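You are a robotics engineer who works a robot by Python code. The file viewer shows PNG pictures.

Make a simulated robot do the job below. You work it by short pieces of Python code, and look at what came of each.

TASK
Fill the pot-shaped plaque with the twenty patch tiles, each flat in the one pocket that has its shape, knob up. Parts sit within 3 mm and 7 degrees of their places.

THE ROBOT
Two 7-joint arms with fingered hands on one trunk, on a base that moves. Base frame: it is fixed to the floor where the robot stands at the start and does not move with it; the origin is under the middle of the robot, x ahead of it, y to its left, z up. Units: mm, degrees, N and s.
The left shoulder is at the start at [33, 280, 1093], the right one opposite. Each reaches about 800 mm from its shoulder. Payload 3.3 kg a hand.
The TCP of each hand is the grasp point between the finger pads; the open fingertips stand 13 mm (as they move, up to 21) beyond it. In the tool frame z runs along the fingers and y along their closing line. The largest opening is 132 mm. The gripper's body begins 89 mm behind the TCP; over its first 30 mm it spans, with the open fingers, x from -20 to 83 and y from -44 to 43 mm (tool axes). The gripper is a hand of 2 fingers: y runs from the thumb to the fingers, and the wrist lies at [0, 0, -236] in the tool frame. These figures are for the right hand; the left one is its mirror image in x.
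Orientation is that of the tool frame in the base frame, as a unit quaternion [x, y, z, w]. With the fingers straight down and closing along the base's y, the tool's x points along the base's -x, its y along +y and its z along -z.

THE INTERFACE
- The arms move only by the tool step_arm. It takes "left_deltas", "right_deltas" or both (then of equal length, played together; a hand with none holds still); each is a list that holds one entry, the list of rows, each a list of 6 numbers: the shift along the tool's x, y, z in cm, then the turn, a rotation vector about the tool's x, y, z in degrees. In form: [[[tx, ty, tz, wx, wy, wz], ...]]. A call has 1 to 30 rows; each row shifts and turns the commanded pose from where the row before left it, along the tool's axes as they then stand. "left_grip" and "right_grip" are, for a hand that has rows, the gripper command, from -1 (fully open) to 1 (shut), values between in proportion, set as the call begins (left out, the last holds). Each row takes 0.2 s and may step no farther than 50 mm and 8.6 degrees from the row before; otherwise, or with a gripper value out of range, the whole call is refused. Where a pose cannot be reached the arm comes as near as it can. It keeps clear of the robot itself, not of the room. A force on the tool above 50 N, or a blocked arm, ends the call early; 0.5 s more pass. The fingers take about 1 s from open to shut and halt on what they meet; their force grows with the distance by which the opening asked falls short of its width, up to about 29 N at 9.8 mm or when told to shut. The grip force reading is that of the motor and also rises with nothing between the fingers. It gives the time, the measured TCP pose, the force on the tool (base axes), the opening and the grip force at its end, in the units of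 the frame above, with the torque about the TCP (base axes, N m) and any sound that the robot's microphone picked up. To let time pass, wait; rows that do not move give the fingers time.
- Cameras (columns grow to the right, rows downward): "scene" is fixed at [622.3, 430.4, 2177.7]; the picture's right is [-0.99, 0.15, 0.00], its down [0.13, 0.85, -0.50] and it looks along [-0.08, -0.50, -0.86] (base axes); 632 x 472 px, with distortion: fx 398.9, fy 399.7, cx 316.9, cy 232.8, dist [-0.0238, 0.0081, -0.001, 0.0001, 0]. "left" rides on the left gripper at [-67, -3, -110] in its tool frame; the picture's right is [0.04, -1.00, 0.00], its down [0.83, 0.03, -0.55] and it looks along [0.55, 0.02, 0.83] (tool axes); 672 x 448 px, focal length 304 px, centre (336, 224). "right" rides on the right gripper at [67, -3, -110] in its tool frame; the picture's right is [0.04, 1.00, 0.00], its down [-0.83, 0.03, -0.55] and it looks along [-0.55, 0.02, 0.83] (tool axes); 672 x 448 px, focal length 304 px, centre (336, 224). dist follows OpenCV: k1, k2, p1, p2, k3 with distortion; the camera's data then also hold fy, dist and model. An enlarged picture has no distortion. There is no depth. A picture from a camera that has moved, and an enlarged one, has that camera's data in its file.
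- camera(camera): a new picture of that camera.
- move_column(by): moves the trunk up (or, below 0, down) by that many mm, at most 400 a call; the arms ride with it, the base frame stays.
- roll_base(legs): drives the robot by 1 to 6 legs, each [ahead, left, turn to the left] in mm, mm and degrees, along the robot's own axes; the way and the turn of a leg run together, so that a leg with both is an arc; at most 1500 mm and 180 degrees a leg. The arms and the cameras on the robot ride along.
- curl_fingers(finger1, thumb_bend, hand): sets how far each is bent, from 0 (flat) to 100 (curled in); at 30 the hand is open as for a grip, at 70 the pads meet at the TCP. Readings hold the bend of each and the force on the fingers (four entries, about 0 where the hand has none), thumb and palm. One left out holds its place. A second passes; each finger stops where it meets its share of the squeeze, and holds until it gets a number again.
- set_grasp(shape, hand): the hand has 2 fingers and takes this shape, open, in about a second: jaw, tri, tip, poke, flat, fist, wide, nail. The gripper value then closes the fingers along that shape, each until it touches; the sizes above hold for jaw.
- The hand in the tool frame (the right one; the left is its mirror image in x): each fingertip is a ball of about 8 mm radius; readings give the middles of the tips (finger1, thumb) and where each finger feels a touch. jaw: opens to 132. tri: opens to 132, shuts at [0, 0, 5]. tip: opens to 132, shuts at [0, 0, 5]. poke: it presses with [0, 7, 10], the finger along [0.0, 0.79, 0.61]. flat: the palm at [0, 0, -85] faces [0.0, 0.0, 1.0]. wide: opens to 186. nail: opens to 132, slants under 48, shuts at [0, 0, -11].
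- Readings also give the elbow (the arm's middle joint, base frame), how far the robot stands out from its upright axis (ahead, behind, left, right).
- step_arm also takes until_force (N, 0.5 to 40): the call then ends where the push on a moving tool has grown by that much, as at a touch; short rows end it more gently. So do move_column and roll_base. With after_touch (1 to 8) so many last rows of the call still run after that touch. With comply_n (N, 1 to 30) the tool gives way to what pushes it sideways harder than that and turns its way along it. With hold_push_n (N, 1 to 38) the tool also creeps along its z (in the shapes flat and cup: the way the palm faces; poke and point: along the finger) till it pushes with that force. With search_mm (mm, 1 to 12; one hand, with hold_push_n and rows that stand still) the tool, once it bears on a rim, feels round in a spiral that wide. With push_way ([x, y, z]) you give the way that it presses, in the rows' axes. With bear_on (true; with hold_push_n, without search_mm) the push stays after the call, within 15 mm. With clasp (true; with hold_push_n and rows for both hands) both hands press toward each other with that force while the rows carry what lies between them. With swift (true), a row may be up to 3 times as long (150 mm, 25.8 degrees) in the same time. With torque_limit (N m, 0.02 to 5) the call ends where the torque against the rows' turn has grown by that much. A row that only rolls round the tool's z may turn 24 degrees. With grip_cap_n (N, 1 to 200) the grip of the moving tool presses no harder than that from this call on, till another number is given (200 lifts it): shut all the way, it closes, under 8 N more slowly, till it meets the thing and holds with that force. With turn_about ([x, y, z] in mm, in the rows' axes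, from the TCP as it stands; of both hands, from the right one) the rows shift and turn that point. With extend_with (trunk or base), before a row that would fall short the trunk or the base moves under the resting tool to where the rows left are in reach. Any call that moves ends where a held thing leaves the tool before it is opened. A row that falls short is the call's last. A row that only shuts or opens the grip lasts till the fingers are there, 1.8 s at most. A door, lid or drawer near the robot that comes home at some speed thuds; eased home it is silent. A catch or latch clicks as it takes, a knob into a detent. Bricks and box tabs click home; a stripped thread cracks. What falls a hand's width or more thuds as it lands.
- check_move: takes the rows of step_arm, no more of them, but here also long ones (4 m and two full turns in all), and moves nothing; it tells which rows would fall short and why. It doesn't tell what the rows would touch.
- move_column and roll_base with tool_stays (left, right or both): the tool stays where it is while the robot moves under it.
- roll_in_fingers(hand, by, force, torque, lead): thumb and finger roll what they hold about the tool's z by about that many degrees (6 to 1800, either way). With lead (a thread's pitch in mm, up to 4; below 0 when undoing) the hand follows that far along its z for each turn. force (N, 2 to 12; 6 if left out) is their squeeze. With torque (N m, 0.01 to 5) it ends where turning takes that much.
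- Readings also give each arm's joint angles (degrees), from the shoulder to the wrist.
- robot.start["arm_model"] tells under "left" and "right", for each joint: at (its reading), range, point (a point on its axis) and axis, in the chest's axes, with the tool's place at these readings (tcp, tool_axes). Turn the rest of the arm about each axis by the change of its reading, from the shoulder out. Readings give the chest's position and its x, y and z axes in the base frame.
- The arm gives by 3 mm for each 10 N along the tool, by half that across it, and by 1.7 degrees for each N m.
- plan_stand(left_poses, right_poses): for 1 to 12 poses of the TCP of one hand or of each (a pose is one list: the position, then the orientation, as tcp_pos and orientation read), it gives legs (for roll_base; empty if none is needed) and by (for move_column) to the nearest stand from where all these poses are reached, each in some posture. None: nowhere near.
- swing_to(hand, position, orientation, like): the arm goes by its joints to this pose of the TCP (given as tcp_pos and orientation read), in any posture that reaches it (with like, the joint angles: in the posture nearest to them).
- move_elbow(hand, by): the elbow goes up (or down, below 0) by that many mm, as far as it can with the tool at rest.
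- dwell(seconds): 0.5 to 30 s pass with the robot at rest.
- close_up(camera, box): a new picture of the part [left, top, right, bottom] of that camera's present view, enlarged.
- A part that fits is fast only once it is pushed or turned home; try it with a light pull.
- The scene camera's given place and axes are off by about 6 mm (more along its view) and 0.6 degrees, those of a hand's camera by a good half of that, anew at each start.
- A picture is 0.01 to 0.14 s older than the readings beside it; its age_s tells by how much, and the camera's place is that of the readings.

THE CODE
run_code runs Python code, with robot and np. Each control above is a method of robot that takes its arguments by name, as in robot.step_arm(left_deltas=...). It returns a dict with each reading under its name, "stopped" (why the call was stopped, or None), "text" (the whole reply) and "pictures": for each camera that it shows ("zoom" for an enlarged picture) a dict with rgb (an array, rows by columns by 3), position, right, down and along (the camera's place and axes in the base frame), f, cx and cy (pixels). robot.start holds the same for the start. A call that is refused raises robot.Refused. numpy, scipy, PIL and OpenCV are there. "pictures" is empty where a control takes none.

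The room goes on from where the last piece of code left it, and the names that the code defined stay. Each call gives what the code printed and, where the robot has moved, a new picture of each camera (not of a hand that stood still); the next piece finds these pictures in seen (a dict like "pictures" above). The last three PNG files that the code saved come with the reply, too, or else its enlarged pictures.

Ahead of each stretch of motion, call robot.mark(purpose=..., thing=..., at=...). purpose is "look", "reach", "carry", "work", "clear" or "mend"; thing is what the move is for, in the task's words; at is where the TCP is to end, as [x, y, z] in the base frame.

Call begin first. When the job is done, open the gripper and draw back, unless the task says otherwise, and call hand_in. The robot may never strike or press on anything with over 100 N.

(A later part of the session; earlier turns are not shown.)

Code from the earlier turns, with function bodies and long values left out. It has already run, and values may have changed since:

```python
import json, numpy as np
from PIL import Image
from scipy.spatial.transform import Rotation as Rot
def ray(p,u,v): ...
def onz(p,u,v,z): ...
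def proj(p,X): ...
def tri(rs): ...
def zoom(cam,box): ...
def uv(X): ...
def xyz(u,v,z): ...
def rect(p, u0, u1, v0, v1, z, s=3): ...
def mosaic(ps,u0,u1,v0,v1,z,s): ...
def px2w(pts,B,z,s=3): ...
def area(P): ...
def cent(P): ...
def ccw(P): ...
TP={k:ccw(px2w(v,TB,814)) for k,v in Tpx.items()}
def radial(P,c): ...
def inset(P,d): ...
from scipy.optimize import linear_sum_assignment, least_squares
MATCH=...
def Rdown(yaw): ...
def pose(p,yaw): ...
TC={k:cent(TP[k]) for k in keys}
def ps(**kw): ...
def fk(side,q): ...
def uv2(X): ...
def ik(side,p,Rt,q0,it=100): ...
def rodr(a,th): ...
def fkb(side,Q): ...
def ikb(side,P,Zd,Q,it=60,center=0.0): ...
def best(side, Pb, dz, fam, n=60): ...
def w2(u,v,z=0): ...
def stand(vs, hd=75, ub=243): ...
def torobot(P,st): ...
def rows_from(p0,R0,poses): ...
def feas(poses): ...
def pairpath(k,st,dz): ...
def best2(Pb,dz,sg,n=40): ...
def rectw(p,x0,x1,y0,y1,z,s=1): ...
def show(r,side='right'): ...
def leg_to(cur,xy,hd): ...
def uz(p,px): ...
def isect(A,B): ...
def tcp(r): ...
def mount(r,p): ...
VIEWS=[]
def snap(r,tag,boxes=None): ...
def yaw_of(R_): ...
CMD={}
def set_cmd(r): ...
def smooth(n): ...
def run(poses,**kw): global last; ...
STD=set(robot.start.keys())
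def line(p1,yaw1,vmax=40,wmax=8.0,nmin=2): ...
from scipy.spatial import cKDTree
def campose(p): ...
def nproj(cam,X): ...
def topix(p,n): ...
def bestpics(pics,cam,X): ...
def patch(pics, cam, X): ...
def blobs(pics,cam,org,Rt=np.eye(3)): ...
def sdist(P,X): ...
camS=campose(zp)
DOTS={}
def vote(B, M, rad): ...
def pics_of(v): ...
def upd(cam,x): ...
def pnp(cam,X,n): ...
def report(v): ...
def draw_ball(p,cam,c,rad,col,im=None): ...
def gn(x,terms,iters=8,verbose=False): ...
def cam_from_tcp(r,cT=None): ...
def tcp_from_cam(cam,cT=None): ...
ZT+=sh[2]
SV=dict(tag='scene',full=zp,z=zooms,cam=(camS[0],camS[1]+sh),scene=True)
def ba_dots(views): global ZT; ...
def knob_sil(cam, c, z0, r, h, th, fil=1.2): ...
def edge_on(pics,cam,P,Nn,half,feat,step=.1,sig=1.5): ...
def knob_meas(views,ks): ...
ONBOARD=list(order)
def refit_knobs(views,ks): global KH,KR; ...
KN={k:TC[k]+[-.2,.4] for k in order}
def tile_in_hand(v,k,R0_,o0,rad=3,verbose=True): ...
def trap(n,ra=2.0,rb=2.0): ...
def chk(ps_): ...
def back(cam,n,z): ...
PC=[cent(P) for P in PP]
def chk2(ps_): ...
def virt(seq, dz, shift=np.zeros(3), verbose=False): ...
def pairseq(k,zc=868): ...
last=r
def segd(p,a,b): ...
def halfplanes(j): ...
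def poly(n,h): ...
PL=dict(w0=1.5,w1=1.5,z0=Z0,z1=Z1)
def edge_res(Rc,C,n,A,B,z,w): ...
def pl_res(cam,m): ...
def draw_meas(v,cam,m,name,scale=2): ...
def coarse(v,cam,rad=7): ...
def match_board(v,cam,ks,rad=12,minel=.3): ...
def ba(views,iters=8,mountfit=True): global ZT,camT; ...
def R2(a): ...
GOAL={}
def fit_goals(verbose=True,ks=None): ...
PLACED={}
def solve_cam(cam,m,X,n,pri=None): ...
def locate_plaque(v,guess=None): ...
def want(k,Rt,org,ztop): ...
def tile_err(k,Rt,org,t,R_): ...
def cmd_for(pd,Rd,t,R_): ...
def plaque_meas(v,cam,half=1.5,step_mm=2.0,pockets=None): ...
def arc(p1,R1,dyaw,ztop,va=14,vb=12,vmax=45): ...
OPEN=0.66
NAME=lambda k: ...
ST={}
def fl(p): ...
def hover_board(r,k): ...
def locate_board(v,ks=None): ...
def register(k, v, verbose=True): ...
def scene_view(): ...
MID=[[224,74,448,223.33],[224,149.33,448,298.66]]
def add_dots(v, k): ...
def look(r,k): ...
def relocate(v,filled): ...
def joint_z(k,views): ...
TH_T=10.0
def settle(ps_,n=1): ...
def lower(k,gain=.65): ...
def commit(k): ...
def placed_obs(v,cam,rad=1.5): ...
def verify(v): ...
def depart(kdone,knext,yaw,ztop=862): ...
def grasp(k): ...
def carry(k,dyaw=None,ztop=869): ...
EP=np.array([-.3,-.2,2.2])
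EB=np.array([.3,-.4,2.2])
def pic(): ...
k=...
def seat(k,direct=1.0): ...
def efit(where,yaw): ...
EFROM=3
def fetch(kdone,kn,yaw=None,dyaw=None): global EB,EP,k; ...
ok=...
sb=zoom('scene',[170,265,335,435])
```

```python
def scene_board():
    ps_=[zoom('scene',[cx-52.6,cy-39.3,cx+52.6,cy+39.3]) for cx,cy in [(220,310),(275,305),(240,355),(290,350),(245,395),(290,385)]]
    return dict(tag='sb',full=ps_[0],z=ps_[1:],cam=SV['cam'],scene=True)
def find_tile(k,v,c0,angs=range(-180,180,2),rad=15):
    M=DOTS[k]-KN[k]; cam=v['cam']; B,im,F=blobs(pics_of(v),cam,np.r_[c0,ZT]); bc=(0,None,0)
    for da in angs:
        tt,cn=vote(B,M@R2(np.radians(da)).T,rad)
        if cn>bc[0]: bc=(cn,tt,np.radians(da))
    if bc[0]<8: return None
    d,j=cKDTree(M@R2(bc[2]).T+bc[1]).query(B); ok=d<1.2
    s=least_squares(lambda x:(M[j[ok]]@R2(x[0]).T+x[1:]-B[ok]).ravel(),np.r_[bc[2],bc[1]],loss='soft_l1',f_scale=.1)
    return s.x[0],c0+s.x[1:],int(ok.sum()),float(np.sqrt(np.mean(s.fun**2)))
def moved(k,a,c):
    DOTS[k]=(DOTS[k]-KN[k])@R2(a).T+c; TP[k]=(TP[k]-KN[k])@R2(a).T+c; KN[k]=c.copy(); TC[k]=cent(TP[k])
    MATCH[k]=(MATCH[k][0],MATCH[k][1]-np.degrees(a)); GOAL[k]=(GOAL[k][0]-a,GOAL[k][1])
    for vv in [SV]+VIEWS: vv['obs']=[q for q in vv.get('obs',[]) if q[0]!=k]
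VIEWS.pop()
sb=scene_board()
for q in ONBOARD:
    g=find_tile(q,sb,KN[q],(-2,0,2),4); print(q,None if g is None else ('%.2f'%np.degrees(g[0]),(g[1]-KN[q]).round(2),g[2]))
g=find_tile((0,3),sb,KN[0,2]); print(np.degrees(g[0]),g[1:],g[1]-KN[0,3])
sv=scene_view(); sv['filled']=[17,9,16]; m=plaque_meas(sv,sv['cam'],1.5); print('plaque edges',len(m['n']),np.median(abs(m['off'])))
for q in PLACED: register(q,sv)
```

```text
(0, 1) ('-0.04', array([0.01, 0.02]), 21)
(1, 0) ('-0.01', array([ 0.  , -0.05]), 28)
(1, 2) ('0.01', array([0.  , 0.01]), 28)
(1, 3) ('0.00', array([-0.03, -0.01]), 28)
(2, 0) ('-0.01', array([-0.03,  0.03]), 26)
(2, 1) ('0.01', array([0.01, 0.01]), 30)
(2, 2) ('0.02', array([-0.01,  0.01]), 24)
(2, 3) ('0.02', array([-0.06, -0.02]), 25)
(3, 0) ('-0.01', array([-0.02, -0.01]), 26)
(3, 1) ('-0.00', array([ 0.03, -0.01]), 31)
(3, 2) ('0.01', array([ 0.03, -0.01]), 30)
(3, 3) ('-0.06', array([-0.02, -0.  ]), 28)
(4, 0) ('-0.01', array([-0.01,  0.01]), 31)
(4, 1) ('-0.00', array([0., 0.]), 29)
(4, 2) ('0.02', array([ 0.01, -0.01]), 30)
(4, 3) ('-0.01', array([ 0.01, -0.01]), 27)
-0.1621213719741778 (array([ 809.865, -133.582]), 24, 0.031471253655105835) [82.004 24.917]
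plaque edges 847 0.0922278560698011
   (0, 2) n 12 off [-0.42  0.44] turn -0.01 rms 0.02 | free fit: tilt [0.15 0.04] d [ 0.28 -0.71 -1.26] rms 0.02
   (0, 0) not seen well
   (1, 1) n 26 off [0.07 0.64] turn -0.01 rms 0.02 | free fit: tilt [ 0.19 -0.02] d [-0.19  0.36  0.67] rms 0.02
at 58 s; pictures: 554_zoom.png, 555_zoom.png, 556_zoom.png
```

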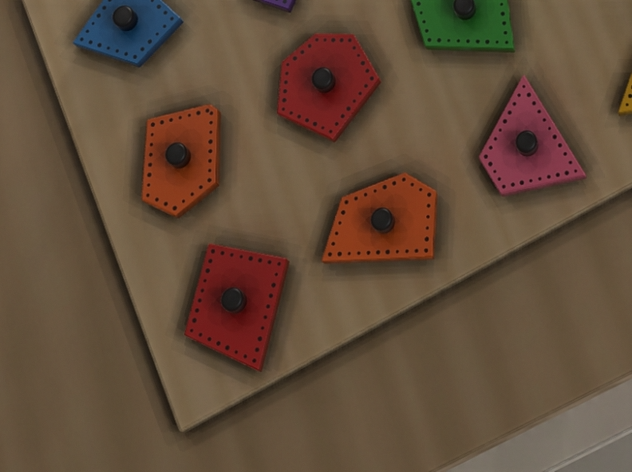

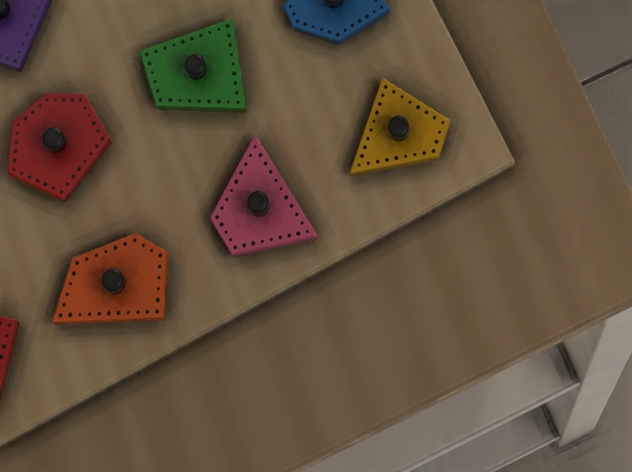

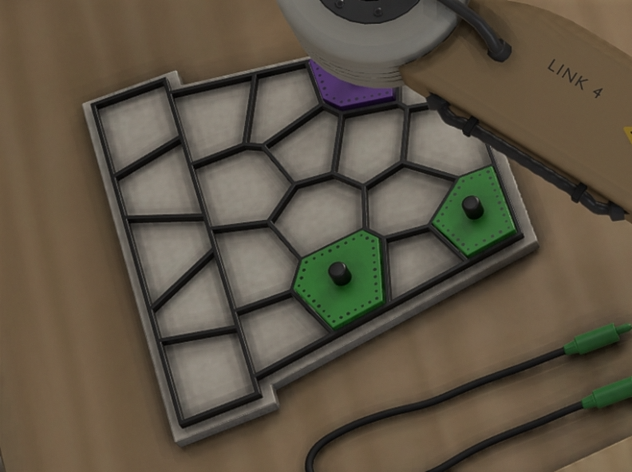

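```python
k=(0,3); moved(k,g[0],g[1]); ONBOARD.append(k)
def hover_board(r,k):
    v=snap(r,'hov%d%d'%k); t,R_=locate_board(v); ST['t'],ST['R']=t,R_
    g=find_tile(k,v,KN[k],(-2,0,2),4)
    if g is None or np.linalg.norm(g[1]-KN[k])>.7: print('  tile not where expected',g); return None
    print('  knob in tool',R_.inv().apply(np.r_[KN[k],ZT]-t).round(2))
    return v
robot.mark(purpose='mend',thing=NAME(k),at=fl(np.r_[KN[k],ZT+14]))
EB=efit('b',ST['yaw'])
ps_=settle(arc(np.r_[KN[k],ZT+27]-EB,Rdown(ST['yaw']),0,857,va=8,vb=6),1)
if chk(ps_):
    r=run(ps_,right_grip=OPEN); v=hover_board(r,k)
    if v is not None and grasp(k):
        EP=efit('p',ST['yaw']+np.degrees(GOAL[k][0]))
        if carry(k) is not None: ok=seat(k); print(ok)
pic()
```

```text
t 59.9 stop None pos [ 808.9 -132.7  844.8] err [-0.082  1.802  0.17 ] rot [-0.02 -0.23  0.3 ] F [-0.5, -0.5, -0.4] open 22.4 grip 0.0 J [85.4, 69.9, -105.6, 106.3, -70.6, -7.8, -39.7]
{"right joints allow a turn about the tool's z of": [210.0, -130.0]}
  dots 82 tiles 5 rms 0.09 true [ 809.87 -132.58  844.62] -read [ 0.97  0.12 -0.18] -cmd [ 0.89  1.92 -0.01] rot-cmd [-0.06 -0.17  0.91]
  knob in tool [ 0.1   0.97 25.56]
t 60.8 stop None pos [ 809.1 -134.6  835.3] err [0.121 0.755 1.83 ] rot [-0.02 -0.23  0.3 ] F [-0.3, 0.2, -0.2] open 22.4 grip 0.1 J [83.8, 69.5, -106.0, 105.7, -68.8, -8.7, -40.2]
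{"right joints allow a turn about the tool's z of": [210.0, -130.0]}
t 62.2 stop None pos [ 809.2 -134.6  835.4] err [0.221 0.755 1.93 ] rot [-0.02 -0.23  0.3 ] F [0.1, -0.3, 0.8] open 8.1 grip 13.5 J [83.8, 69.6, -106.0, 105.7, -68.8, -8.7, -40.2]
{'left_mean force': [-0.17, -0.01, 0.28], 'right_mean force': [-0.03, 0.18, 0.04], 'right_touch': [[-1.0, 5.8, 4.7], [0.9, -6.1, 3.7]], "right joints allow a turn about the tool's z of": [210.0, -130.0]}
  in hand: n 19 / 28 rms 0.06 origin [ 0.62  0.32 15.03] turn [-0.02 -0.13  1.43] normal [ 0.005  0.    -1.   ]
  fingers [12.3, 0.1, 0.0, 0.1, 12.0, 0.0]
t 67.1 stop None pos [1062.4 -433.5  844.1] err [-0.436  0.705  2.916] rot [-0.13 -0.12  0.16] F [0.5, -0.4, -0.2] open 8.0 grip 14.1 J [87.1, 123.9, -114.5, 84.1, -63.0, 4.9, 23.7]
{'left_mean force': [-0.34, 0.04, 0.18], 'right_mean force': [-0.38, 0.08, 0.17], 'right_touch': [[1.0, 5.5, 4.5], [0.3, -6.2, 3.8]], "right joints allow a turn about the tool's z of": [160.0, -220.0]}
  in hand: n 19 / 28 rms 0.05 origin [ 0.87  0.26 15.07] turn [ 0.47 -0.07  1.07] normal [ 0.006  0.009 -1.   ]
  edges 582 mad 0.027 dots 0 mad 0.00 true [1061.41 -433.86  843.38] -read [-0.99 -0.36 -0.72] -cmd [-1.42  0.35  2.19] rot-cmd [-0.07 -0.07  0.76]
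  tile off [-1.46  0.77] turn [-0.48 -0.26 -0.86] bottom over floor 7.97..8.42 least gap -0.57
   (0, 0) n 27 off [ 0.38 -0.3 ] turn 0.04 rms 0.09 | free fit: tilt [-0.04 -0.03] d [-0.   -0.    0.01] rms 0.09
   (1, 1) n 33 off [0.15 0.73] turn -0.01 rms 0.05 | free fit: tilt [ 0.01 -0.02] d [ 0.    0.03 -0.02] rms 0.05
t 67.8 stop None pos [1065.5 -434.   842. ] err [1.529 0.807 1.789] rot [-0.06 -0.33 -0.1 ] F [-0.1, -0.3, 0.8] open 8.0 grip 14.3 J [87.1, 123.9, -114.8, 83.5, -62.4, 5.4, 22.7]
{'right_touch': [[0.9, 6.6, 4.4], [0.3, -6.3, 3.2]], "right joints allow a turn about the tool's z of": [160.0, -220.0]}
  in hand: n 19 / 28 rms 0.05 origin [ 0.87  0.26 15.07] turn [0.04 0.   0.02] normal [ 0.006  0.009 -1.   ]
  edges 605 mad 0.028 dots 58 mad 0.04 true [1063.53 -434.01  842.71] -read [-1.97 -0.01  0.71] -cmd [-0.44  0.8   2.5 ] rot-cmd [-0.01 -0.34  0.56]
  tile off [0.67 0.73] turn [-0.05 -0.32 -0.35] bottom over floor 7.36..7.61 least gap 0.21
t 69.1 stop None pos [1063.9 -433.9  835.5] err [0.363 1.383 3.197] rot [ 0.02 -0.19  0.01] F [0.6, -0.6, 0.7] open 8.1 grip 14.0 J [88.2, 123.3, -117.1, 82.6, -61.0, 5.4, 22.5]
{'right_touch': [[1.1, 5.2, 4.8], [1.2, -5.9, 3.9]], "right joints allow a turn about the tool's z of": [160.0, -220.0]}
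  in hand: n 19 / 28 rms 0.05 origin [ 0.94  0.3  14.9 ] turn [-0.19  0.23  0.05] normal [ 0.002  0.006 -1.   ]
  edges 576 mad 0.030 dots 58 mad 0.04 true [1063.22 -434.14  834.93] -read [-0.68 -0.24 -0.57] -cmd [-0.32  1.14  2.63] rot-cmd [ 0.   -0.35  0.57]
  tile off [0.28 0.6 ] turn [ 0.01 -0.03 -0.39] bottom over floor -0.12..-0.09 least gap 0.43
True
at 69 s; pictures: scene, right, a.png
```

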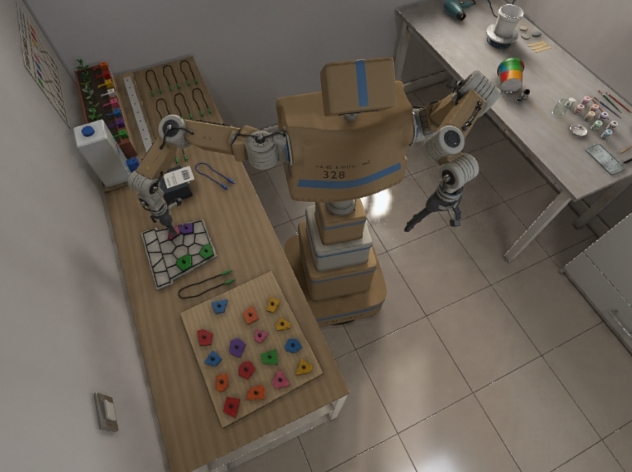

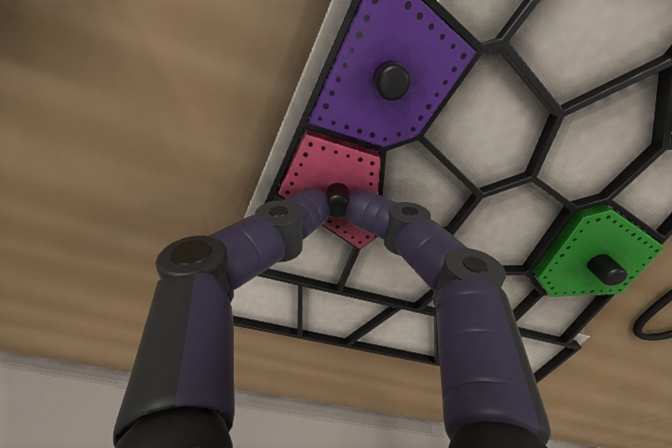

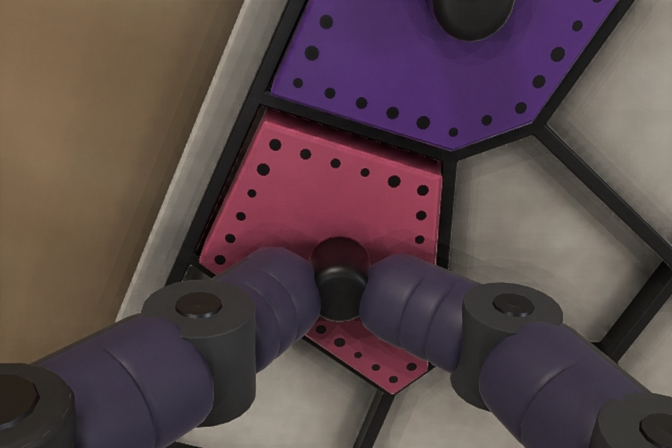

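```python
def sc_on(px,z):
    p=robot.start['pictures']['scene']; o_,d=ray(p,*px); dc=camS[0]@d; d=SV['cam'][0].T@dc; C=SV['cam'][1]; return C+d*(z-C[2])/d[2]
for px in [(168,465),(146,380),(128,305),(108,205)]: print('back edge',uv2(sc_on(px,801)))
for px in [(163,204),(194,196)]: print('box foot',uv2(sc_on(px,801)))
for px in [(106,187),(133,178)]: print('carton foot',uv2(sc_on(px,808)))
print([uv2(PC[j]).round(0) for j in range(5)])
Image.fromarray(zoom('scene',[70,110,230,310])['rgb']).save('a.png')
```

```text
back edge [1124.33    66.108]
back edge [1129.294 -205.434]
back edge [1130.812 -491.821]
back edge [1119.846 -967.06 ]
box foot [ 907.856 -876.707]
box foot [ 778.057 -862.823]
carton foot [ 1109.44  -1058.958]
carton foot [  993.616 -1059.541]
[array([ 990., -539.]), array([ 986., -589.]), array([ 993., -634.]), array([ 986., -682.]), array([ 990., -734.])]
at 69 s; pictures: a.png
```

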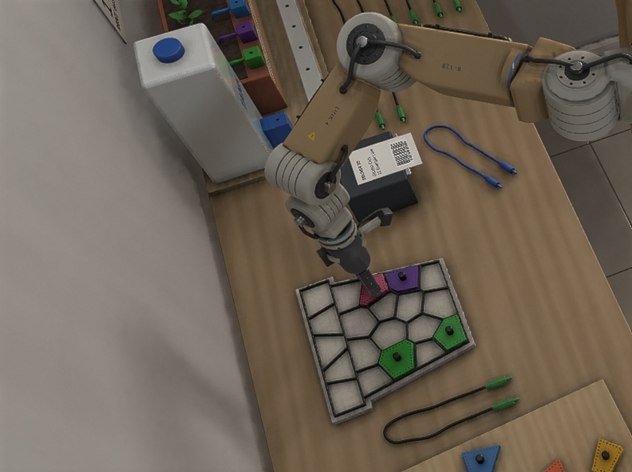

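```python
def precheck(q):
    c=proj(robot.start['pictures']['scene'],np.r_[KN[q]+[4,-7],ZT-4])[0]
    p=zoom('scene',[c[0]-52.6,min(c[1],430)-39.3,c[0]+52.6,min(c[1],430)+39.3]); vv=dict(full=p,z=[],cam=SV['cam'],scene=True)
    g=find_tile(q,vv,KN[q],(-2,0,2),4)
    ok=g is not None and np.linalg.norm(g[1]-KN[q])<.7
    if not ok: print('precheck: not in place or hidden',q,g)
    return ok
def cycle(kn,yaw=None,dyaw=None):
    global ok
    if not ok: print('last tile not seated'); return
    if not precheck(kn): return
    ok=False
    if fetch(k,kn,yaw,dyaw): ok=seat(kn)
    print('seated',kn,ok); pic()
cycle((1,2),5,176)
```

```text
t 70.4 stop None pos [1065.2 -434.   833.7] err [1.663 1.283 1.397] rot [-0.09 -0.22  0.01] F [-0.1, -1.1, 0.9] open 24.7 grip 0.0 J [88.2, 123.4, -117.1, 82.7, -60.9, 5.3, 22.6]
{'left_mean force': [-0.09, -0.17, -0.05], 'right_mean force': [0.1, -0.2, 0.63], "right joints allow a turn about the tool's z of": [160.0, -220.0]}
t 74.1 stop None pos [782.5 -51.8 846.1] err [-0.005  0.122  1.182] rot [0.11 0.   0.27] F [-0.2, -0.3, -0.7] open 21.9 grip 0.0 J [87.2, 54.0, -106.3, 85.8, -70.4, -1.0, 120.5]
{"right joints allow a turn about the tool's z of": [50.0, -300.0]}
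  dots 125 tiles 7 rms 0.18 true [780.76 -51.77 846.6 ] -read [-1.74  0.03  0.5 ] -cmd [-1.74  0.16  1.68] rot-cmd [ 0.07 -0.    0.71]
  knob in tool [-0.86 -0.39 27.54]
t 74.9 stop None pos [783.6 -50.5 834.5] err [0.336 1.647 2.724] rot [0.11 0.   0.27] F [0.9, -0.3, 1.5] open 22.0 grip 0.1 J [85.3, 53.5, -106.6, 84.0, -68.5, -1.4, 119.3]
{'right_touch': [None, [0.3, -22.0, 15.2]], "right joints allow a turn about the tool's z of": [60.0, -300.0]}
t 76.4 stop None pos [783.6 -50.3 834.3] err [0.336 1.847 2.524] rot [0.23 0.01 0.27] F [0.5, -1.2, 0.0] open 6.7 grip 14.4 J [85.3, 53.5, -106.6, 84.1, -68.5, -1.4, 119.3]
{'left_mean force': [-0.06, -0.05, -0.08], 'right_mean force': [0.16, 0.02, 0.98], 'right_touch': [[0.2, 6.0, 5.2], [1.1, -5.3, 5.9]], "right joints allow a turn about the tool's z of": [60.0, -300.0]}
  in hand: n 20 / 29 rms 0.07 origin [ 1.47  1.09 14.36] turn [-0.16  0.14 -1.33] normal [-0.003 -0.001 -1.   ]
  fingers [12.0, 0.0, 0.1, 0.0, 12.6, 0.1]
t 82.3 stop None pos [1152.1 -430.   842. ] err [-0.156  0.903  1.347] rot [ 0.06 -0.04  0.25] F [-0.5, 0.1, -0.5] open 6.8 grip 13.9 J [69.4, 103.2, -127.8, 51.8, -39.7, 36.4, -122.5]
{'left_mean force': [0.42, 0.34, 0.16], 'right_mean force': [0.3, 0.12, -0.68], 'right_touch': [[0.0, 5.5, 5.3], [1.3, -4.7, 3.7]], "right joints allow a turn about the tool's z of": [330.0, -110.0]}
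  in hand: n 20 / 29 rms 0.06 origin [ 1.59  1.01 14.44] turn [ 0.67 -0.38 -0.61] normal [ 0.004  0.01  -1.   ]
  edges 433 mad 0.037 dots 26 mad 0.05 true [1152.52 -428.29  842.2 ] -read [0.42 1.71 0.2 ] -cmd [0.26 2.61 1.55] rot-cmd [ 0.09 -0.08  0.76]
  tile off [-0.68  1.35] turn [0.72 0.43 0.82] bottom over floor 7.19..7.97 least gap -0.98
   (0, 3) n 26 off [0.32 0.31] turn -0.42 rms 0.06 | free fit: tilt [0.01 0.01] d [-0.09 -0.01 -0.08] rms 0.05
t 83.7 stop None pos [1151.6 -430.2  843.1] err [-1.183  1.756  2.639] rot [ 0.1  -0.13  0.61] F [0.6, 0.1, 0.2] open 6.8 grip 14.2 J [68.7, 103.4, -126.2, 52.4, -41.0, 35.2, -122.5]
{'right_touch': [[0.8, 6.0, 5.1], [0.5, -4.5, 4.2]], "right joints allow a turn about the tool's z of": [330.0, -110.0]}
  in hand: n 20 / 29 rms 0.06 origin [ 1.61  1.   14.44] turn [ 0.03  0.01 -0.01] normal [ 0.004  0.011 -1.   ]
  edges 414 mad 0.038 dots 52 mad 0.05 true [1152.9  -429.02  843.69] -read [1.3  1.18 0.59] -cmd [0.12 2.94 3.23] rot-cmd [ 0.12 -0.09  0.97]
  tile off [-0.19  0.47] turn [0.18 0.04 0.35] bottom over floor 9.04..9.22 least gap 0.36
t 84.8 stop None pos [1152.2 -431.   834. ] err [-0.704  1.259  3.06 ] rot [ 0.21 -0.14  0.61] F [0.4, -1.4, 1.5] open 7.2 grip 14.3 J [71.0, 102.3, -131.7, 51.8, -37.1, 36.1, -119.9]
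{'right_touch': [[0.9, 6.2, 4.9], [1.2, -6.0, 5.0]], "right joints allow a turn about the tool's z of": [320.0, -100.0]}
  in hand: n 20 / 29 rms 0.07 origin [ 1.68  1.05 14.29] turn [-0.21  0.1   0.29] normal [ 0.002  0.007 -1.   ]
  edges 372 mad 0.036 dots 52 mad 0.06 true [1152.63 -430.25  834.29] -read [0.43 0.75 0.29] -cmd [-0.27  2.01  3.36] rot-cmd [ 0.11 -0.07  0.94]
  tile off [-0.4  -0.81] turn [-0.03 -0.04  0.02] bottom over floor -0.15..-0.09 least gap 0.37
seated (1, 2) True
at 85 s; pictures: scene, right, a.png
```

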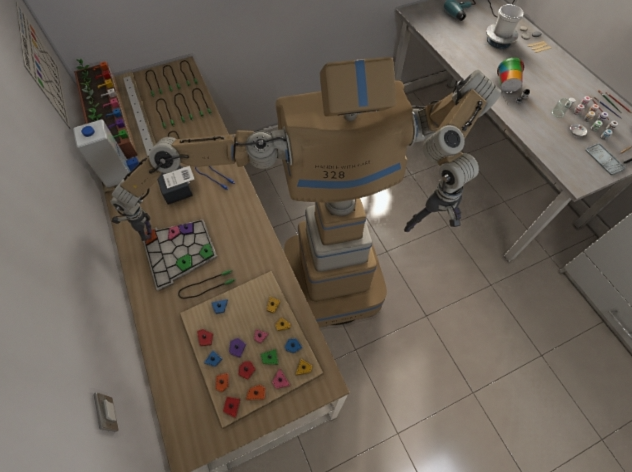

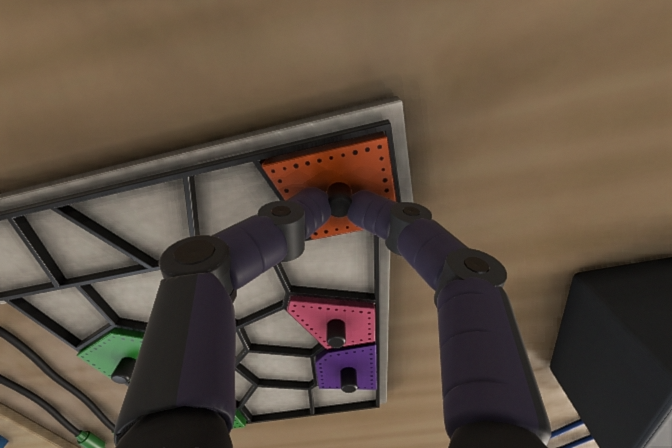

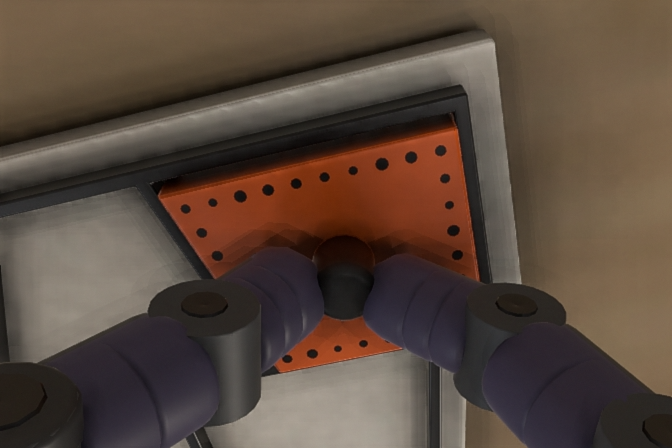

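```python
def grasp(k):
    add_dots(VIEWS[-1],k)
    t,R_=ST['t'],ST['R']; d=np.r_[KN[k],ZT+14.3]-t
    if np.linalg.norm(d[:2])>6: print('far off',d); return False
    d[:2]*=.6 if np.linalg.norm(d[:2])<2 else .75; pc=CMD['p']+d; Rc=CMD['R']; dz=-d[2]
    run([(pc+[0,0,dz*.55],Rc),(pc+[0,0,dz*.15],Rc),(pc,Rc)])
    r=run([(pc,Rc)]*2,right_grip=1.0,grip_cap_n=14)
    v=snap(r,'grip%d%d'%k,MID); VIEWS.pop()
    if r['right_opening']<4: return False
    ONBOARD.remove(k)
    ST['hand']=tile_in_hand(v,k,R_.inv().as_matrix(),[0,0.3,14.3])
    print('  fingers',r['right_finger forces'])
    return 5<r['right_opening']<14 and r['right_grasp_force']>5 and ST['hand'][1][2]<16.5 and abs(ST['hand'][1][0])<2.6
_run=run
def run(poses,**kw):
    global last
    rows=rows_from(CMD['p'],CMD['R'],poses)
    r=robot.step_arm(right_deltas=[rows],**kw); last=r
    CMD['p']=np.array(poses[-1][0],float); CMD['R']=poses[-1][1]
    t,R_=tcp(r)
    print('t %.1f'%r['time_s'],len(rows),'rows','err',(t-CMD['p']).round(1),'F',r['right_ft_force'],'open',r['right_opening'],'grip',r['right_grasp_force'],'J',[int(a) for a in r['right_joint angles']],r['stopped'] or '')
    extra=[q for q in r if q not in STD and not any(s in q for s in ('mean force','touch','allow a turn'))]
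    if extra: print({q:r[q] for q in extra})
    return r
cycle((1,3))
```

```text
t 86.1 1 rows err [-0.5  1.   2.9] F [0.6, -0.3, -0.6] open 27.0 grip 14.5 J [71, 102, -131, 51, -37, 36, -119] 
t 91.0 20 rows err [ 0.5 -0.4  3.8] F [0.7, 0.4, -0.4] open 21.6 grip 0.2 J [89, 48, -108, 101, -70, -5, -34] 
  dots 79 tiles 4 rms 0.14 true [701.75 -81.85 848.33] -read [ 1.25  0.55 -0.27] -cmd [1.71 0.11 3.5 ] rot-cmd [-0.05  0.13  0.78]
  knob in tool [-1.05 -1.6  29.27]
t 91.9 3 rows err [-0.1 -1.8  3.5] F [0.8, -0.8, 3.1] open 21.7 grip 0.1 J [86, 47, -109, 99, -68, -6, -35] 
t 92.8 2 rows err [-0.2 -2.1  3.6] F [-0.7, -0.8, 0.8] open 7.0 grip 14.3 J [86, 47, -109, 99, -68, -6, -35] 
  in hand: n 21 / 28 rms 0.11 origin [-0.15 -0.18 15.09] turn [0.06 0.01 0.08] normal [-0.002  0.002 -1.   ]
  fingers [3.6, 0.0, 0.0, 0.0, 3.8, 0.0]
t 97.9 25 rows err [0.4 1.5 3.8] F [0.1, -0.7, -0.5] open 7.3 grip 5.8 J [85, 135, -115, 113, -61, -8, 34] 
  in hand: n 20 / 28 rms 0.16 origin [ 0.34  1.02 14.69] turn [-0.06 -0.07 -0.11] normal [-0.001  0.001 -1.   ]
  edges 544 mad 0.039 dots 58 mad 0.06 true [ 964.89 -442.89  845.26] -read [0.19 0.21 0.06] -cmd [0.62 1.67 3.88] rot-cmd [-0.29 -0.27  0.69]
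  tile off [-0.09  2.58] turn [-0.23 -0.17  0.25] bottom over floor 10.27..10.58 least gap -1.55
t 98.9 3 rows err [2.2 0.9 3.2] F [-0.5, 0.1, 0.8] open 7.3 grip 5.9 J [85, 135, -116, 113, -61, -8, 33] 
  in hand: n 20 / 28 rms 0.16 origin [ 0.34  1.02 14.69] turn [ 0.01 -0.01 -0.  ] normal [-0.001  0.001 -1.   ]
  edges 515 mad 0.036 dots 59 mad 0.06 true [ 965.43 -445.16  841.33] -read [-1.07  0.54  0.03] -cmd [1.08 1.41 3.21] rot-cmd [-0.29 -0.26  0.74]
  tile off [0.44 0.31] turn [-0.23 -0.17  0.3 ] bottom over floor 6.33..6.65 least gap 0.45
t 100.0 4 rows err [0.7 0.4 3.3] F [0.5, 0.5, 2.3] open 7.8 grip 6.6 J [86, 135, -118, 112, -59, -9, 33] 
  in hand: n 20 / 28 rms 0.15 origin [ 0.31  1.13 14.54] turn [-0.32  0.04  0.03] normal [-0.002 -0.005 -1.   ]
  edges 462 mad 0.029 dots 51 mad 0.07 true [ 964.73 -446.06  834.64] -read [-0.07  0.34  0.14] -cmd [0.67 0.72 3.42] rot-cmd [-0.27 -0.3   0.69]
  tile off [-0.29 -0.46] turn [0.03 0.01 0.23] bottom over floor -0.06..-0.03 least gap 0.54
seated (1, 3) True
at 100 s; pictures: scene, right, a.png
```

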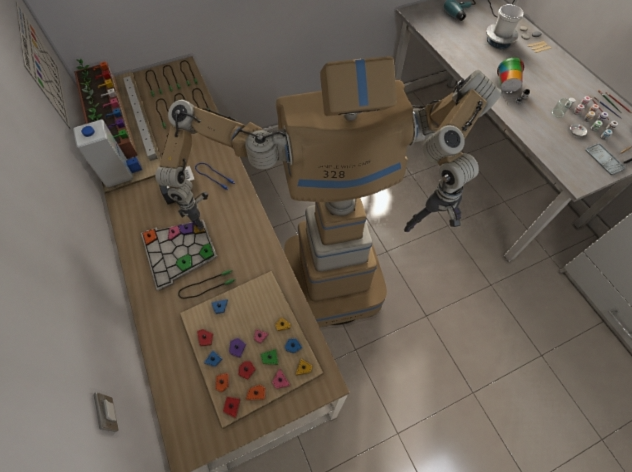

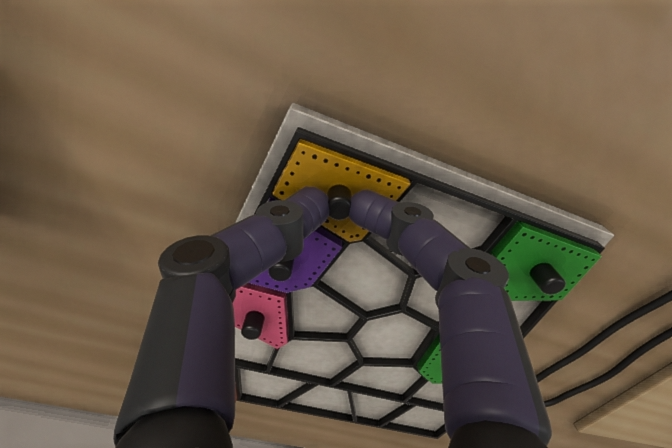

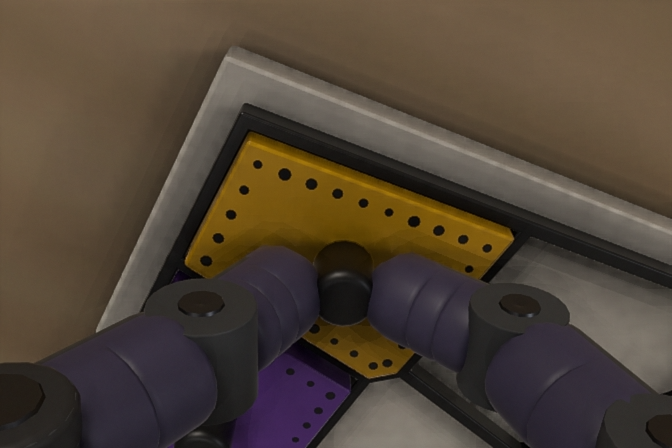

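```python
def efit(where,yaw):
    rows=[];ys=[];zs=[]
    for vv in VIEWS[EFROM:]:
        if 'cmd' not in vv or 'cam' not in vv or not (vv['tag'].startswith(('pk','hov'))): continue
        t,R_=tcp_from_cam(vv['cam']); e=t-vv['cmd'][0]
        if vv['tag'].startswith('pk') and t[2]<838: continue
        pl=float(vv['tag'].startswith('pk') or vv['tag'].startswith('hover17')); y=np.radians(yaw_of(vv['cmd'][1])); c,s=np.cos(y),np.sin(y)
        rows+=[[1,0,pl-.5,0,c,-s],[0,1,0,pl-.5,s,c]]; ys+=list(e[:2]); zs.append((pl,e[2]))
    A=np.array(rows); w=np.repeat(.9**np.arange(len(A)//2)[::-1],2)
    x=np.linalg.solve(A.T@(A*w[:,None])+np.diag([.02,.02,.3,.3,.5,.5]),A.T@(np.array(ys)*w))
    y=np.radians(yaw); c,s=np.cos(y),np.sin(y); pl=float(where=='p')
    zz=[z for p,z in zs if p==pl][-2:]+[z for p,z in zs][-3:]
    return np.r_[np.array([[1,0,pl-.5,0,c,-s],[0,1,0,pl-.5,s,c]])@x,np.mean(zz)]
GZ=14.8
def grasp(k):
    add_dots(VIEWS[-1],k)
    t,R_=ST['t'],ST['R']; d=np.r_[KN[k],ZT+GZ]-t
    if np.linalg.norm(d[:2])>6: print('far off',d); return False
    d[:2]*=.6 if np.linalg.norm(d[:2])<2 else .75; pc=CMD['p']+d; Rc=CMD['R']; dz=-d[2]
    run([(pc+[0,0,dz*.55],Rc),(pc+[0,0,dz*.15],Rc),(pc,Rc)])
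    r=run([(pc,Rc)]*2,right_grip=1.0,grip_cap_n=14)
    v=snap(r,'grip%d%d'%k,MID); VIEWS.pop()
    if r['right_opening']<4: return False
    ONBOARD.remove(k)
    ST['hand']=tile_in_hand(v,k,R_.inv().as_matrix(),[0,0.3,14.6])
    print('  fingers',r['right_finger forces'],r.get('right_touch'))
    return 5<r['right_opening']<14 and r['right_grasp_force']>5 and ST['hand'][1][2]<16.8 and abs(ST['hand'][1][0])<2.6
ROFF=Rot.from_euler('xyz',[0.0,-0.15,0.7],degrees=True)
cycle((2,3))
```

```text
t 101.3 1 rows err [ 0.9 -0.1  2.8] F [-0.4, 0.2, -0.1] open 25.1 grip 14.0 J [86, 135, -118, 111, -59, -8, 32] 
t 105.4 19 rows err [-2.6 -0.1  2.6] F [-0.1, -0.4, 1.1] open 20.2 grip 0.0 J [87, 32, -108, 73, -69, 2, 100] 
  dots 171 tiles 8 rms 0.19 true [671.33  -2.8  845.66] -read [ 0.53 -1.    0.16] -cmd [-2.1  -1.07  2.76] rot-cmd [-0.05  0.1   0.71]
  knob in tool [-2.11 -0.56 26.6 ]
t 106.2 3 rows err [-1.8 -1.2  2.2] F [-0.9, 0.5, 0.3] open 20.2 grip 0.1 J [85, 32, -108, 71, -68, 2, 99] 
t 107.3 2 rows err [-1.7 -1.   2. ] F [-0.4, 0.1, 0.3] open 6.9 grip 14.7 J [85, 32, -108, 71, -68, 2, 99] 
  in hand: n 16 / 25 rms 0.07 origin [ 0.15  1.02 14.49] turn [-0.72  0.2   0.28] normal [-0.001 -0.012 -1.   ]
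  fingers [12.2, 0.0, 0.0, 0.0, 12.5, 0.0] [[0.2, 6.7, 5.3], [-0.2, -6.5, 5.3]]
t 111.7 21 rows err [0.6 1.3 3.9] F [-0.1, 0.4, 0.8] open 7.2 grip 13.9 J [77, 120, -112, 92, -55, 4, -47] 
  in hand: n 16 / 25 rms 0.07 origin [-0.22  1.06 14.37] turn [ 1.54 -0.06  0.47] normal [-0.     0.015 -1.   ]
  edges 518 mad 0.023 dots 99 mad 0.07 true [1043.34 -397.9   844.83] -read [ 0.44 -0.1   1.03] -cmd [1.03 1.2  4.97] rot-cmd [0.08 0.19 0.76]
  tile off [-0.31  0.47] turn [ 0.78 -1.03 -0.42] bottom over floor 9.70..10.78 least gap 0.36
   (1, 3) n 25 off [ 0.2  -0.44] turn 0.14 rms 0.11 | free fit: tilt [0.   0.02] d [-0.06  0.01 -0.08] rms 0.10
t 112.8 4 rows err [1.4 0.9 5.6] F [2.9, 0.1, 4.3] open 7.2 grip 13.7 J [78, 119, -115, 91, -52, 4, -47] 
  in hand: n 16 / 25 rms 0.06 origin [-0.08  1.02 14.12] turn [-1.43  0.29 -0.48] normal [-0.005 -0.01  -1.   ]
  edges 525 mad 0.022 dots 124 mad 0.07 true [1042.94 -397.99  834.2 ] -read [-0.96  0.51 -0.6 ] -cmd [0.43 1.42 5.01] rot-cmd [0.08 0.13 0.71]
  tile off [-0.61  0.28] turn [-0.08  0.09  0.03] bottom over floor -0.12..-0.01 least gap 0.40
seated (2, 3) True
at 113 s; pictures: scene, right, a.png
```

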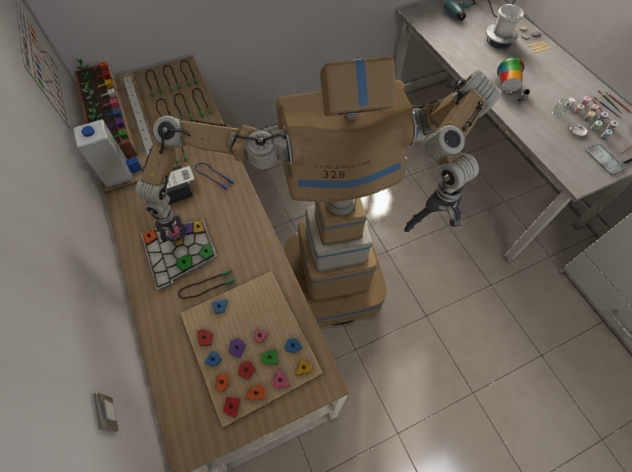

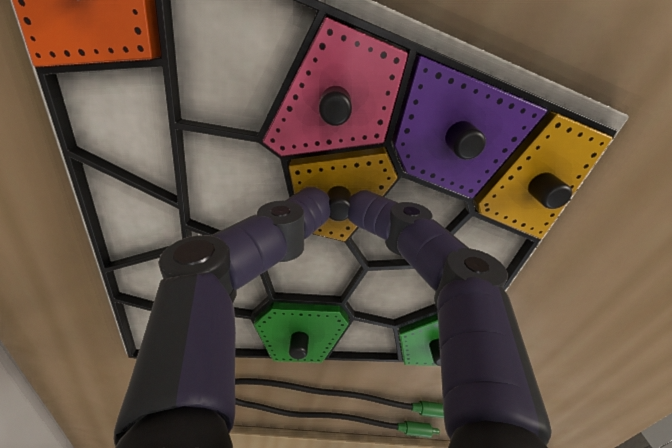

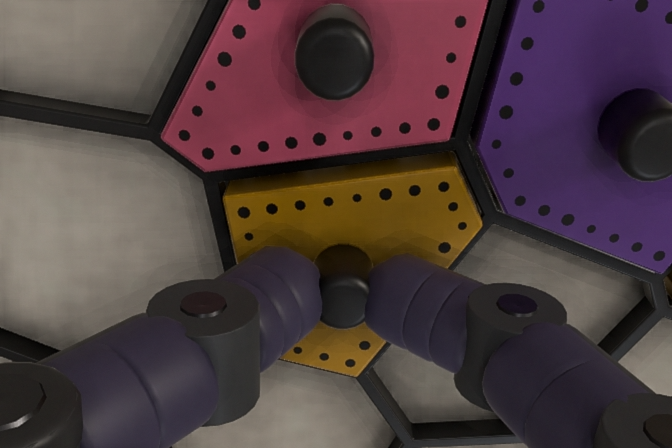

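```python
def carry(k,dyaw=None,ztop=870):
    Rt,org=ST['hand']; j=MATCH[k][0]
    x=Rt[:,0]; a=np.arctan2(x[1],x[0]); Rflat=np.array([[np.cos(a),np.sin(a),0],[np.sin(a),-np.cos(a),0],[0,0,-1]])
    pd,Rd=want(k,Rflat,org,PL['z1']+TH_T+3.0); Rc=Rdown(yaw_of(Rd)-.7)
    dy=(yaw_of(Rc)-yaw_of(CMD['R'])+180)%360-180
    if dyaw is not None: dy+=360*round((dyaw-dy)/360)
    ps_=settle(arc(pd-EP,Rc,dy,ztop-EP[2]),2)[:30]
    if not chk(ps_): return None
    robot.mark(purpose='carry',thing=NAME(k),at=fl(np.r_[pd[:2],PL['z0']+TH_T+14]))
    r=run(ps_); ST['yaw']+=dy
    v=look(r,k); verify(v); return v
def depart(kdone,knext,yaw,ztop=864):
    dy=yaw-ST['yaw']
    ps_=settle(arc(np.r_[KN[knext],ZT+27]-EB,Rdown(yaw),dy,ztop-EB[2]),1)
    if not chk(ps_[:30]): return None
    if kdone is not None:
        commit(kdone)
        robot.mark(purpose='clear',thing=NAME(kdone),at=fl(ST['t']))
        r=run([(CMD['p'].copy(),CMD['R'])],right_grip=OPEN)
        if r['right_opening']<18: print('not open'); return None
    robot.mark(purpose='reach',thing=NAME(knext),at=fl(np.r_[KN[knext],ZT+14]))
    r=run(ps_[:30]); ST['yaw']=yaw
    return hover_board(r,knext)
cycle((2,1))
```

```text
t 114.2 1 rows err [1.2 1.  6. ] F [-0.6, -0.5, -0.5] open 23.2 grip 0.1 J [78, 119, -115, 91, -53, 4, -47] 
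t 119.0 19 rows err [-2.3  0.5  3.5] F [-0.4, -0.1, -0.1] open 23.4 grip 0.1 J [83, 22, -142, 19, -55, 47, -4] 
  dots 144 tiles 6 rms 0.18 true [833.05  55.01 845.67] -read [ 0.35  0.01 -0.43] -cmd [-1.92  0.52  3.05] rot-cmd [-0.12  0.11  0.7 ]
  knob in tool [ 1.52 -1.93 26.61]
t 120.0 3 rows err [-2.4  0.5  2.2] F [-0.7, -0.3, 1.0] open 23.1 grip 0.1 J [82, 22, -144, 18, -52, 48, -2] 
t 121.3 2 rows err [-2.5  0.6  1.9] F [-0.9, 0.9, -0.2] open 9.6 grip 14.8 J [82, 22, -144, 18, -52, 48, -2] 
  in hand: n 24 / 32 rms 0.30 origin [-0.41  1.85 13.85] turn [-0.49  0.27 -1.56] normal [-0.004 -0.006 -1.   ]
  fingers [11.9, 0.1, 0.0, 0.0, 12.4, 0.0] [[0.3, 7.9, 4.1], [0.1, -5.1, 4.2]]
t 127.4 24 rows err [0.9 1.9 1.9] F [-0.1, 1.0, 0.3] open 9.9 grip 14.5 J [90, 112, -116, 74, -63, 7, 80] 
  in hand: n 24 / 32 rms 0.17 origin [-0.44  1.73 14.02] turn [ 1.1  -0.26 -1.73] normal [ 0.001  0.013 -1.   ]
  edges 325 mad 0.021 dots 57 mad 0.06 true [1083.78 -374.54  841.08] -read [-1.82  0.16  0.38] -cmd [-0.91  2.11  2.27] rot-cmd [-0.16  0.    0.79]
  tile off [-0.36  0.64] turn [-0.89  0.26  1.82] bottom over floor 6.43..7.38 least gap 0.04
   (1, 2) n 29 off [0.38 0.88] turn 0.03 rms 0.11 | free fit: tilt [0.03 0.04] d [ 0.06 -0.04 -0.06] rms 0.09
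   (2, 3) n 25 off [-0.52  0.46] turn -0.02 rms 0.20 | free fit: tilt [0.18 0.03] d [-0.01  0.03  0.09] rms 0.19
t 128.1 3 rows err [-0.7  1.6  2.5] F [0.0, -0.2, 0.9] open 9.9 grip 14.3 J [90, 113, -116, 74, -63, 7, 81] 
  in hand: n 24 / 32 rms 0.19 origin [-0.44  1.73 14.03] turn [-0.01  0.01 -0.01] normal [ 0.001  0.013 -1.   ]
  edges 346 mad 0.021 dots 110 mad 0.06 true [1083.51 -375.07  841.88] -read [-0.79  0.43  0.58] -cmd [-1.46  2.08  3.07] rot-cmd [0.01 0.09 0.84]
  tile off [-0.56  0.31] turn [0.05 0.13 0.33] bottom over floor 7.64..7.81 least gap 0.32
t 129.3 4 rows err [0.2 1.9 2.7] F [1.0, 0.7, 0.3] open 10.0 grip 14.0 J [91, 113, -119, 74, -61, 7, 82] 
  in hand: n 24 / 32 rms 0.18 origin [-0.45  1.84 13.98] turn [-0.22  0.18  0.35] normal [-0.002  0.009 -1.   ]
  edges 325 mad 0.019 dots 109 mad 0.06 true [1083.55 -375.84  834.6 ] -read [-1.95 -0.34  1.2 ] -cmd [-1.78  1.51  3.92] rot-cmd [0.01 0.09 0.84]
  tile off [-0.47 -0.37] turn [ 0.33  0.22 -0.01] bottom over floor 0.28..0.73 least gap 0.46
seated (2, 1) True
at 129 s; pictures: scene, right, a.png
```

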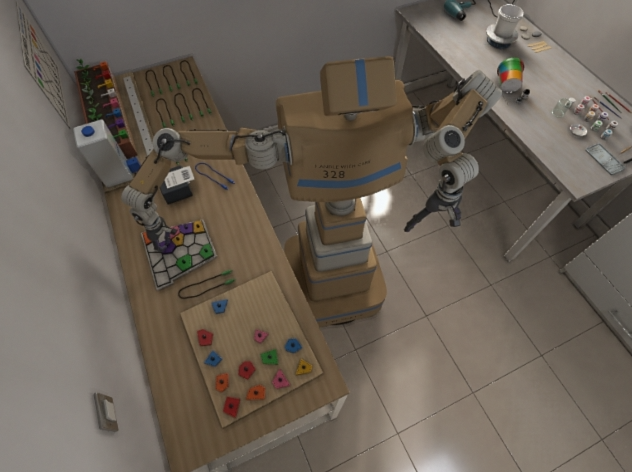

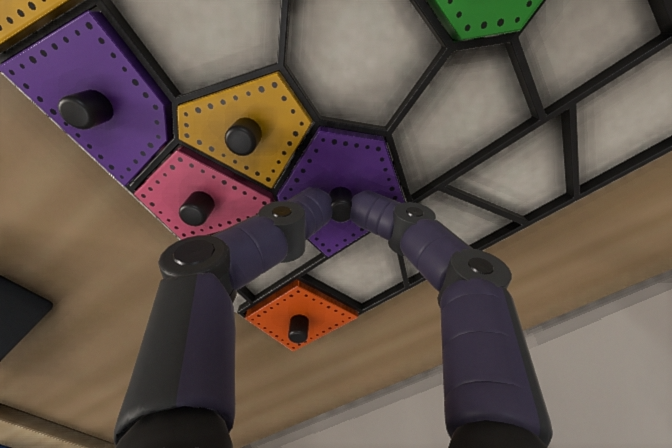

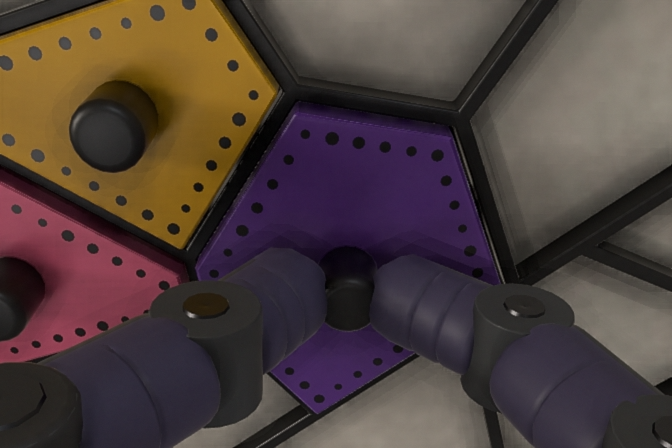

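```python
cycle((1,0),None,186)
```

```text
t 130.3 1 rows err [0.1 1.7 2.7] F [-0.9, -0.3, -0.9] open 23.9 grip 0.1 J [91, 113, -119, 74, -61, 7, 82] 
t 134.6 17 rows err [0.  1.2 3.2] F [-0.4, 0.5, -0.8] open 24.2 grip 0.1 J [83, 36, -144, 21, -52, 48, 123] 
  dots 63 tiles 3 rms 0.13 true [944.04   4.31 845.77] -read [-1.56 -0.79 -0.63] -cmd [-1.55  0.38  2.55] rot-cmd [ 0.04 -0.23  0.66]
  knob in tool [ 0.43 -0.07 26.71]
t 135.7 3 rows err [-0.5 -0.1  3.7] F [0.2, -0.7, 0.1] open 24.2 grip 0.1 J [81, 36, -145, 19, -48, 50, 125] 
t 137.1 2 rows err [-0.9 -0.   3.4] F [-0.2, 0.1, 0.6] open 10.1 grip 13.4 J [81, 35, -145, 19, -48, 50, 125] 
  in hand: n 20 / 31 rms 0.06 origin [ 0.78  0.83 15.05] turn [ 0.41  0.11 -0.8 ] normal [-0.005  0.009 -1.   ]
  fingers [12.1, 0.1, 0.0, 0.0, 12.3, 0.0] [[0.4, 6.0, 3.5], [0.9, -5.4, 3.6]]
t 143.4 30 rows err [-0.1 -2.4  1.9] F [0.2, 0.1, 0.2] open 9.2 grip 13.8 J [79, 125, -113, 116, -57, -8, -79] 
  in hand: n 20 / 31 rms 0.07 origin [ 0.88  0.9  15.39] turn [-0.23 -0.11 -0.28] normal [-0.003  0.005 -1.   ]
  edges 133 mad 0.026 dots 76 mad 0.05 true [ 951.73 -392.5   844.48] -read [0.53 1.5  1.38] -cmd [ 0.39 -0.87  3.32] rot-cmd [-0.05  0.17  0.45]
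  tile off [-0.52 -2.86] turn [ 0.18 -0.11  0.04] bottom over floor 8.84..9.04 least gap -1.75
t 144.9 3 rows err [-1.  -0.1  2.7] F [0.0, 0.5, -0.6] open 9.2 grip 14.1 J [79, 124, -114, 116, -57, -8, -79] 
  in hand: n 20 / 31 rms 0.06 origin [ 0.88  0.89 15.39] turn [-0.01 -0.01 -0.  ] normal [-0.003  0.005 -1.   ]
  edges 126 mad 0.026 dots 76 mad 0.05 true [ 952.37 -387.99  842.56] -read [1.67 1.51 0.56] -cmd [0.63 1.41 3.23] rot-cmd [-0.06  0.17  0.39]
  tile off [0.13 1.64] turn [ 0.17 -0.1  -0.02] bottom over floor 6.92..7.11 least gap -0.52
t 146.0 3 rows err [0.9 0.8 1.6] F [-0.9, 0.3, 0.4] open 9.2 grip 13.9 J [79, 124, -114, 116, -56, -8, -79] 
  in hand: n 20 / 31 rms 0.06 origin [ 0.89  0.89 15.38] turn [ 0.01  0.01 -0.  ] normal [-0.003  0.005 -1.   ]
  edges 127 mad 0.024 dots 76 mad 0.05 true [ 952.76 -388.87  842.11] -read [0.26 1.03 1.21] -cmd [1.12 1.81 2.79] rot-cmd [-0.05  0.17  0.42]
  tile off [0.52 0.76] turn [ 0.19 -0.11  0.01] bottom over floor 6.48..6.68 least gap 0.10
t 147.3 4 rows err [1.  2.6 2.9] F [-0.3, -0.6, 3.3] open 8.7 grip 13.9 J [81, 124, -116, 115, -56, -9, -80] 
  in hand: n 20 / 31 rms 0.06 origin [ 0.97  1.21 15.25] turn [-0.13 -0.01  0.24] normal [-0.003  0.003 -1.   ]
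  edges 140 mad 0.022 dots 67 mad 0.07 true [ 952.6  -389.71  835.4 ] -read [ 0.3  -1.11  0.2 ] -cmd [1.3  1.47 3.07] rot-cmd [-0.08  0.16  0.73]
  tile off [ 0.35 -0.41] turn [ 0.03 -0.07  0.08] bottom over floor -0.02..0.05 least gap 0.61
seated (1, 0) True
at 147 s; pictures: scene, right, a.png
```

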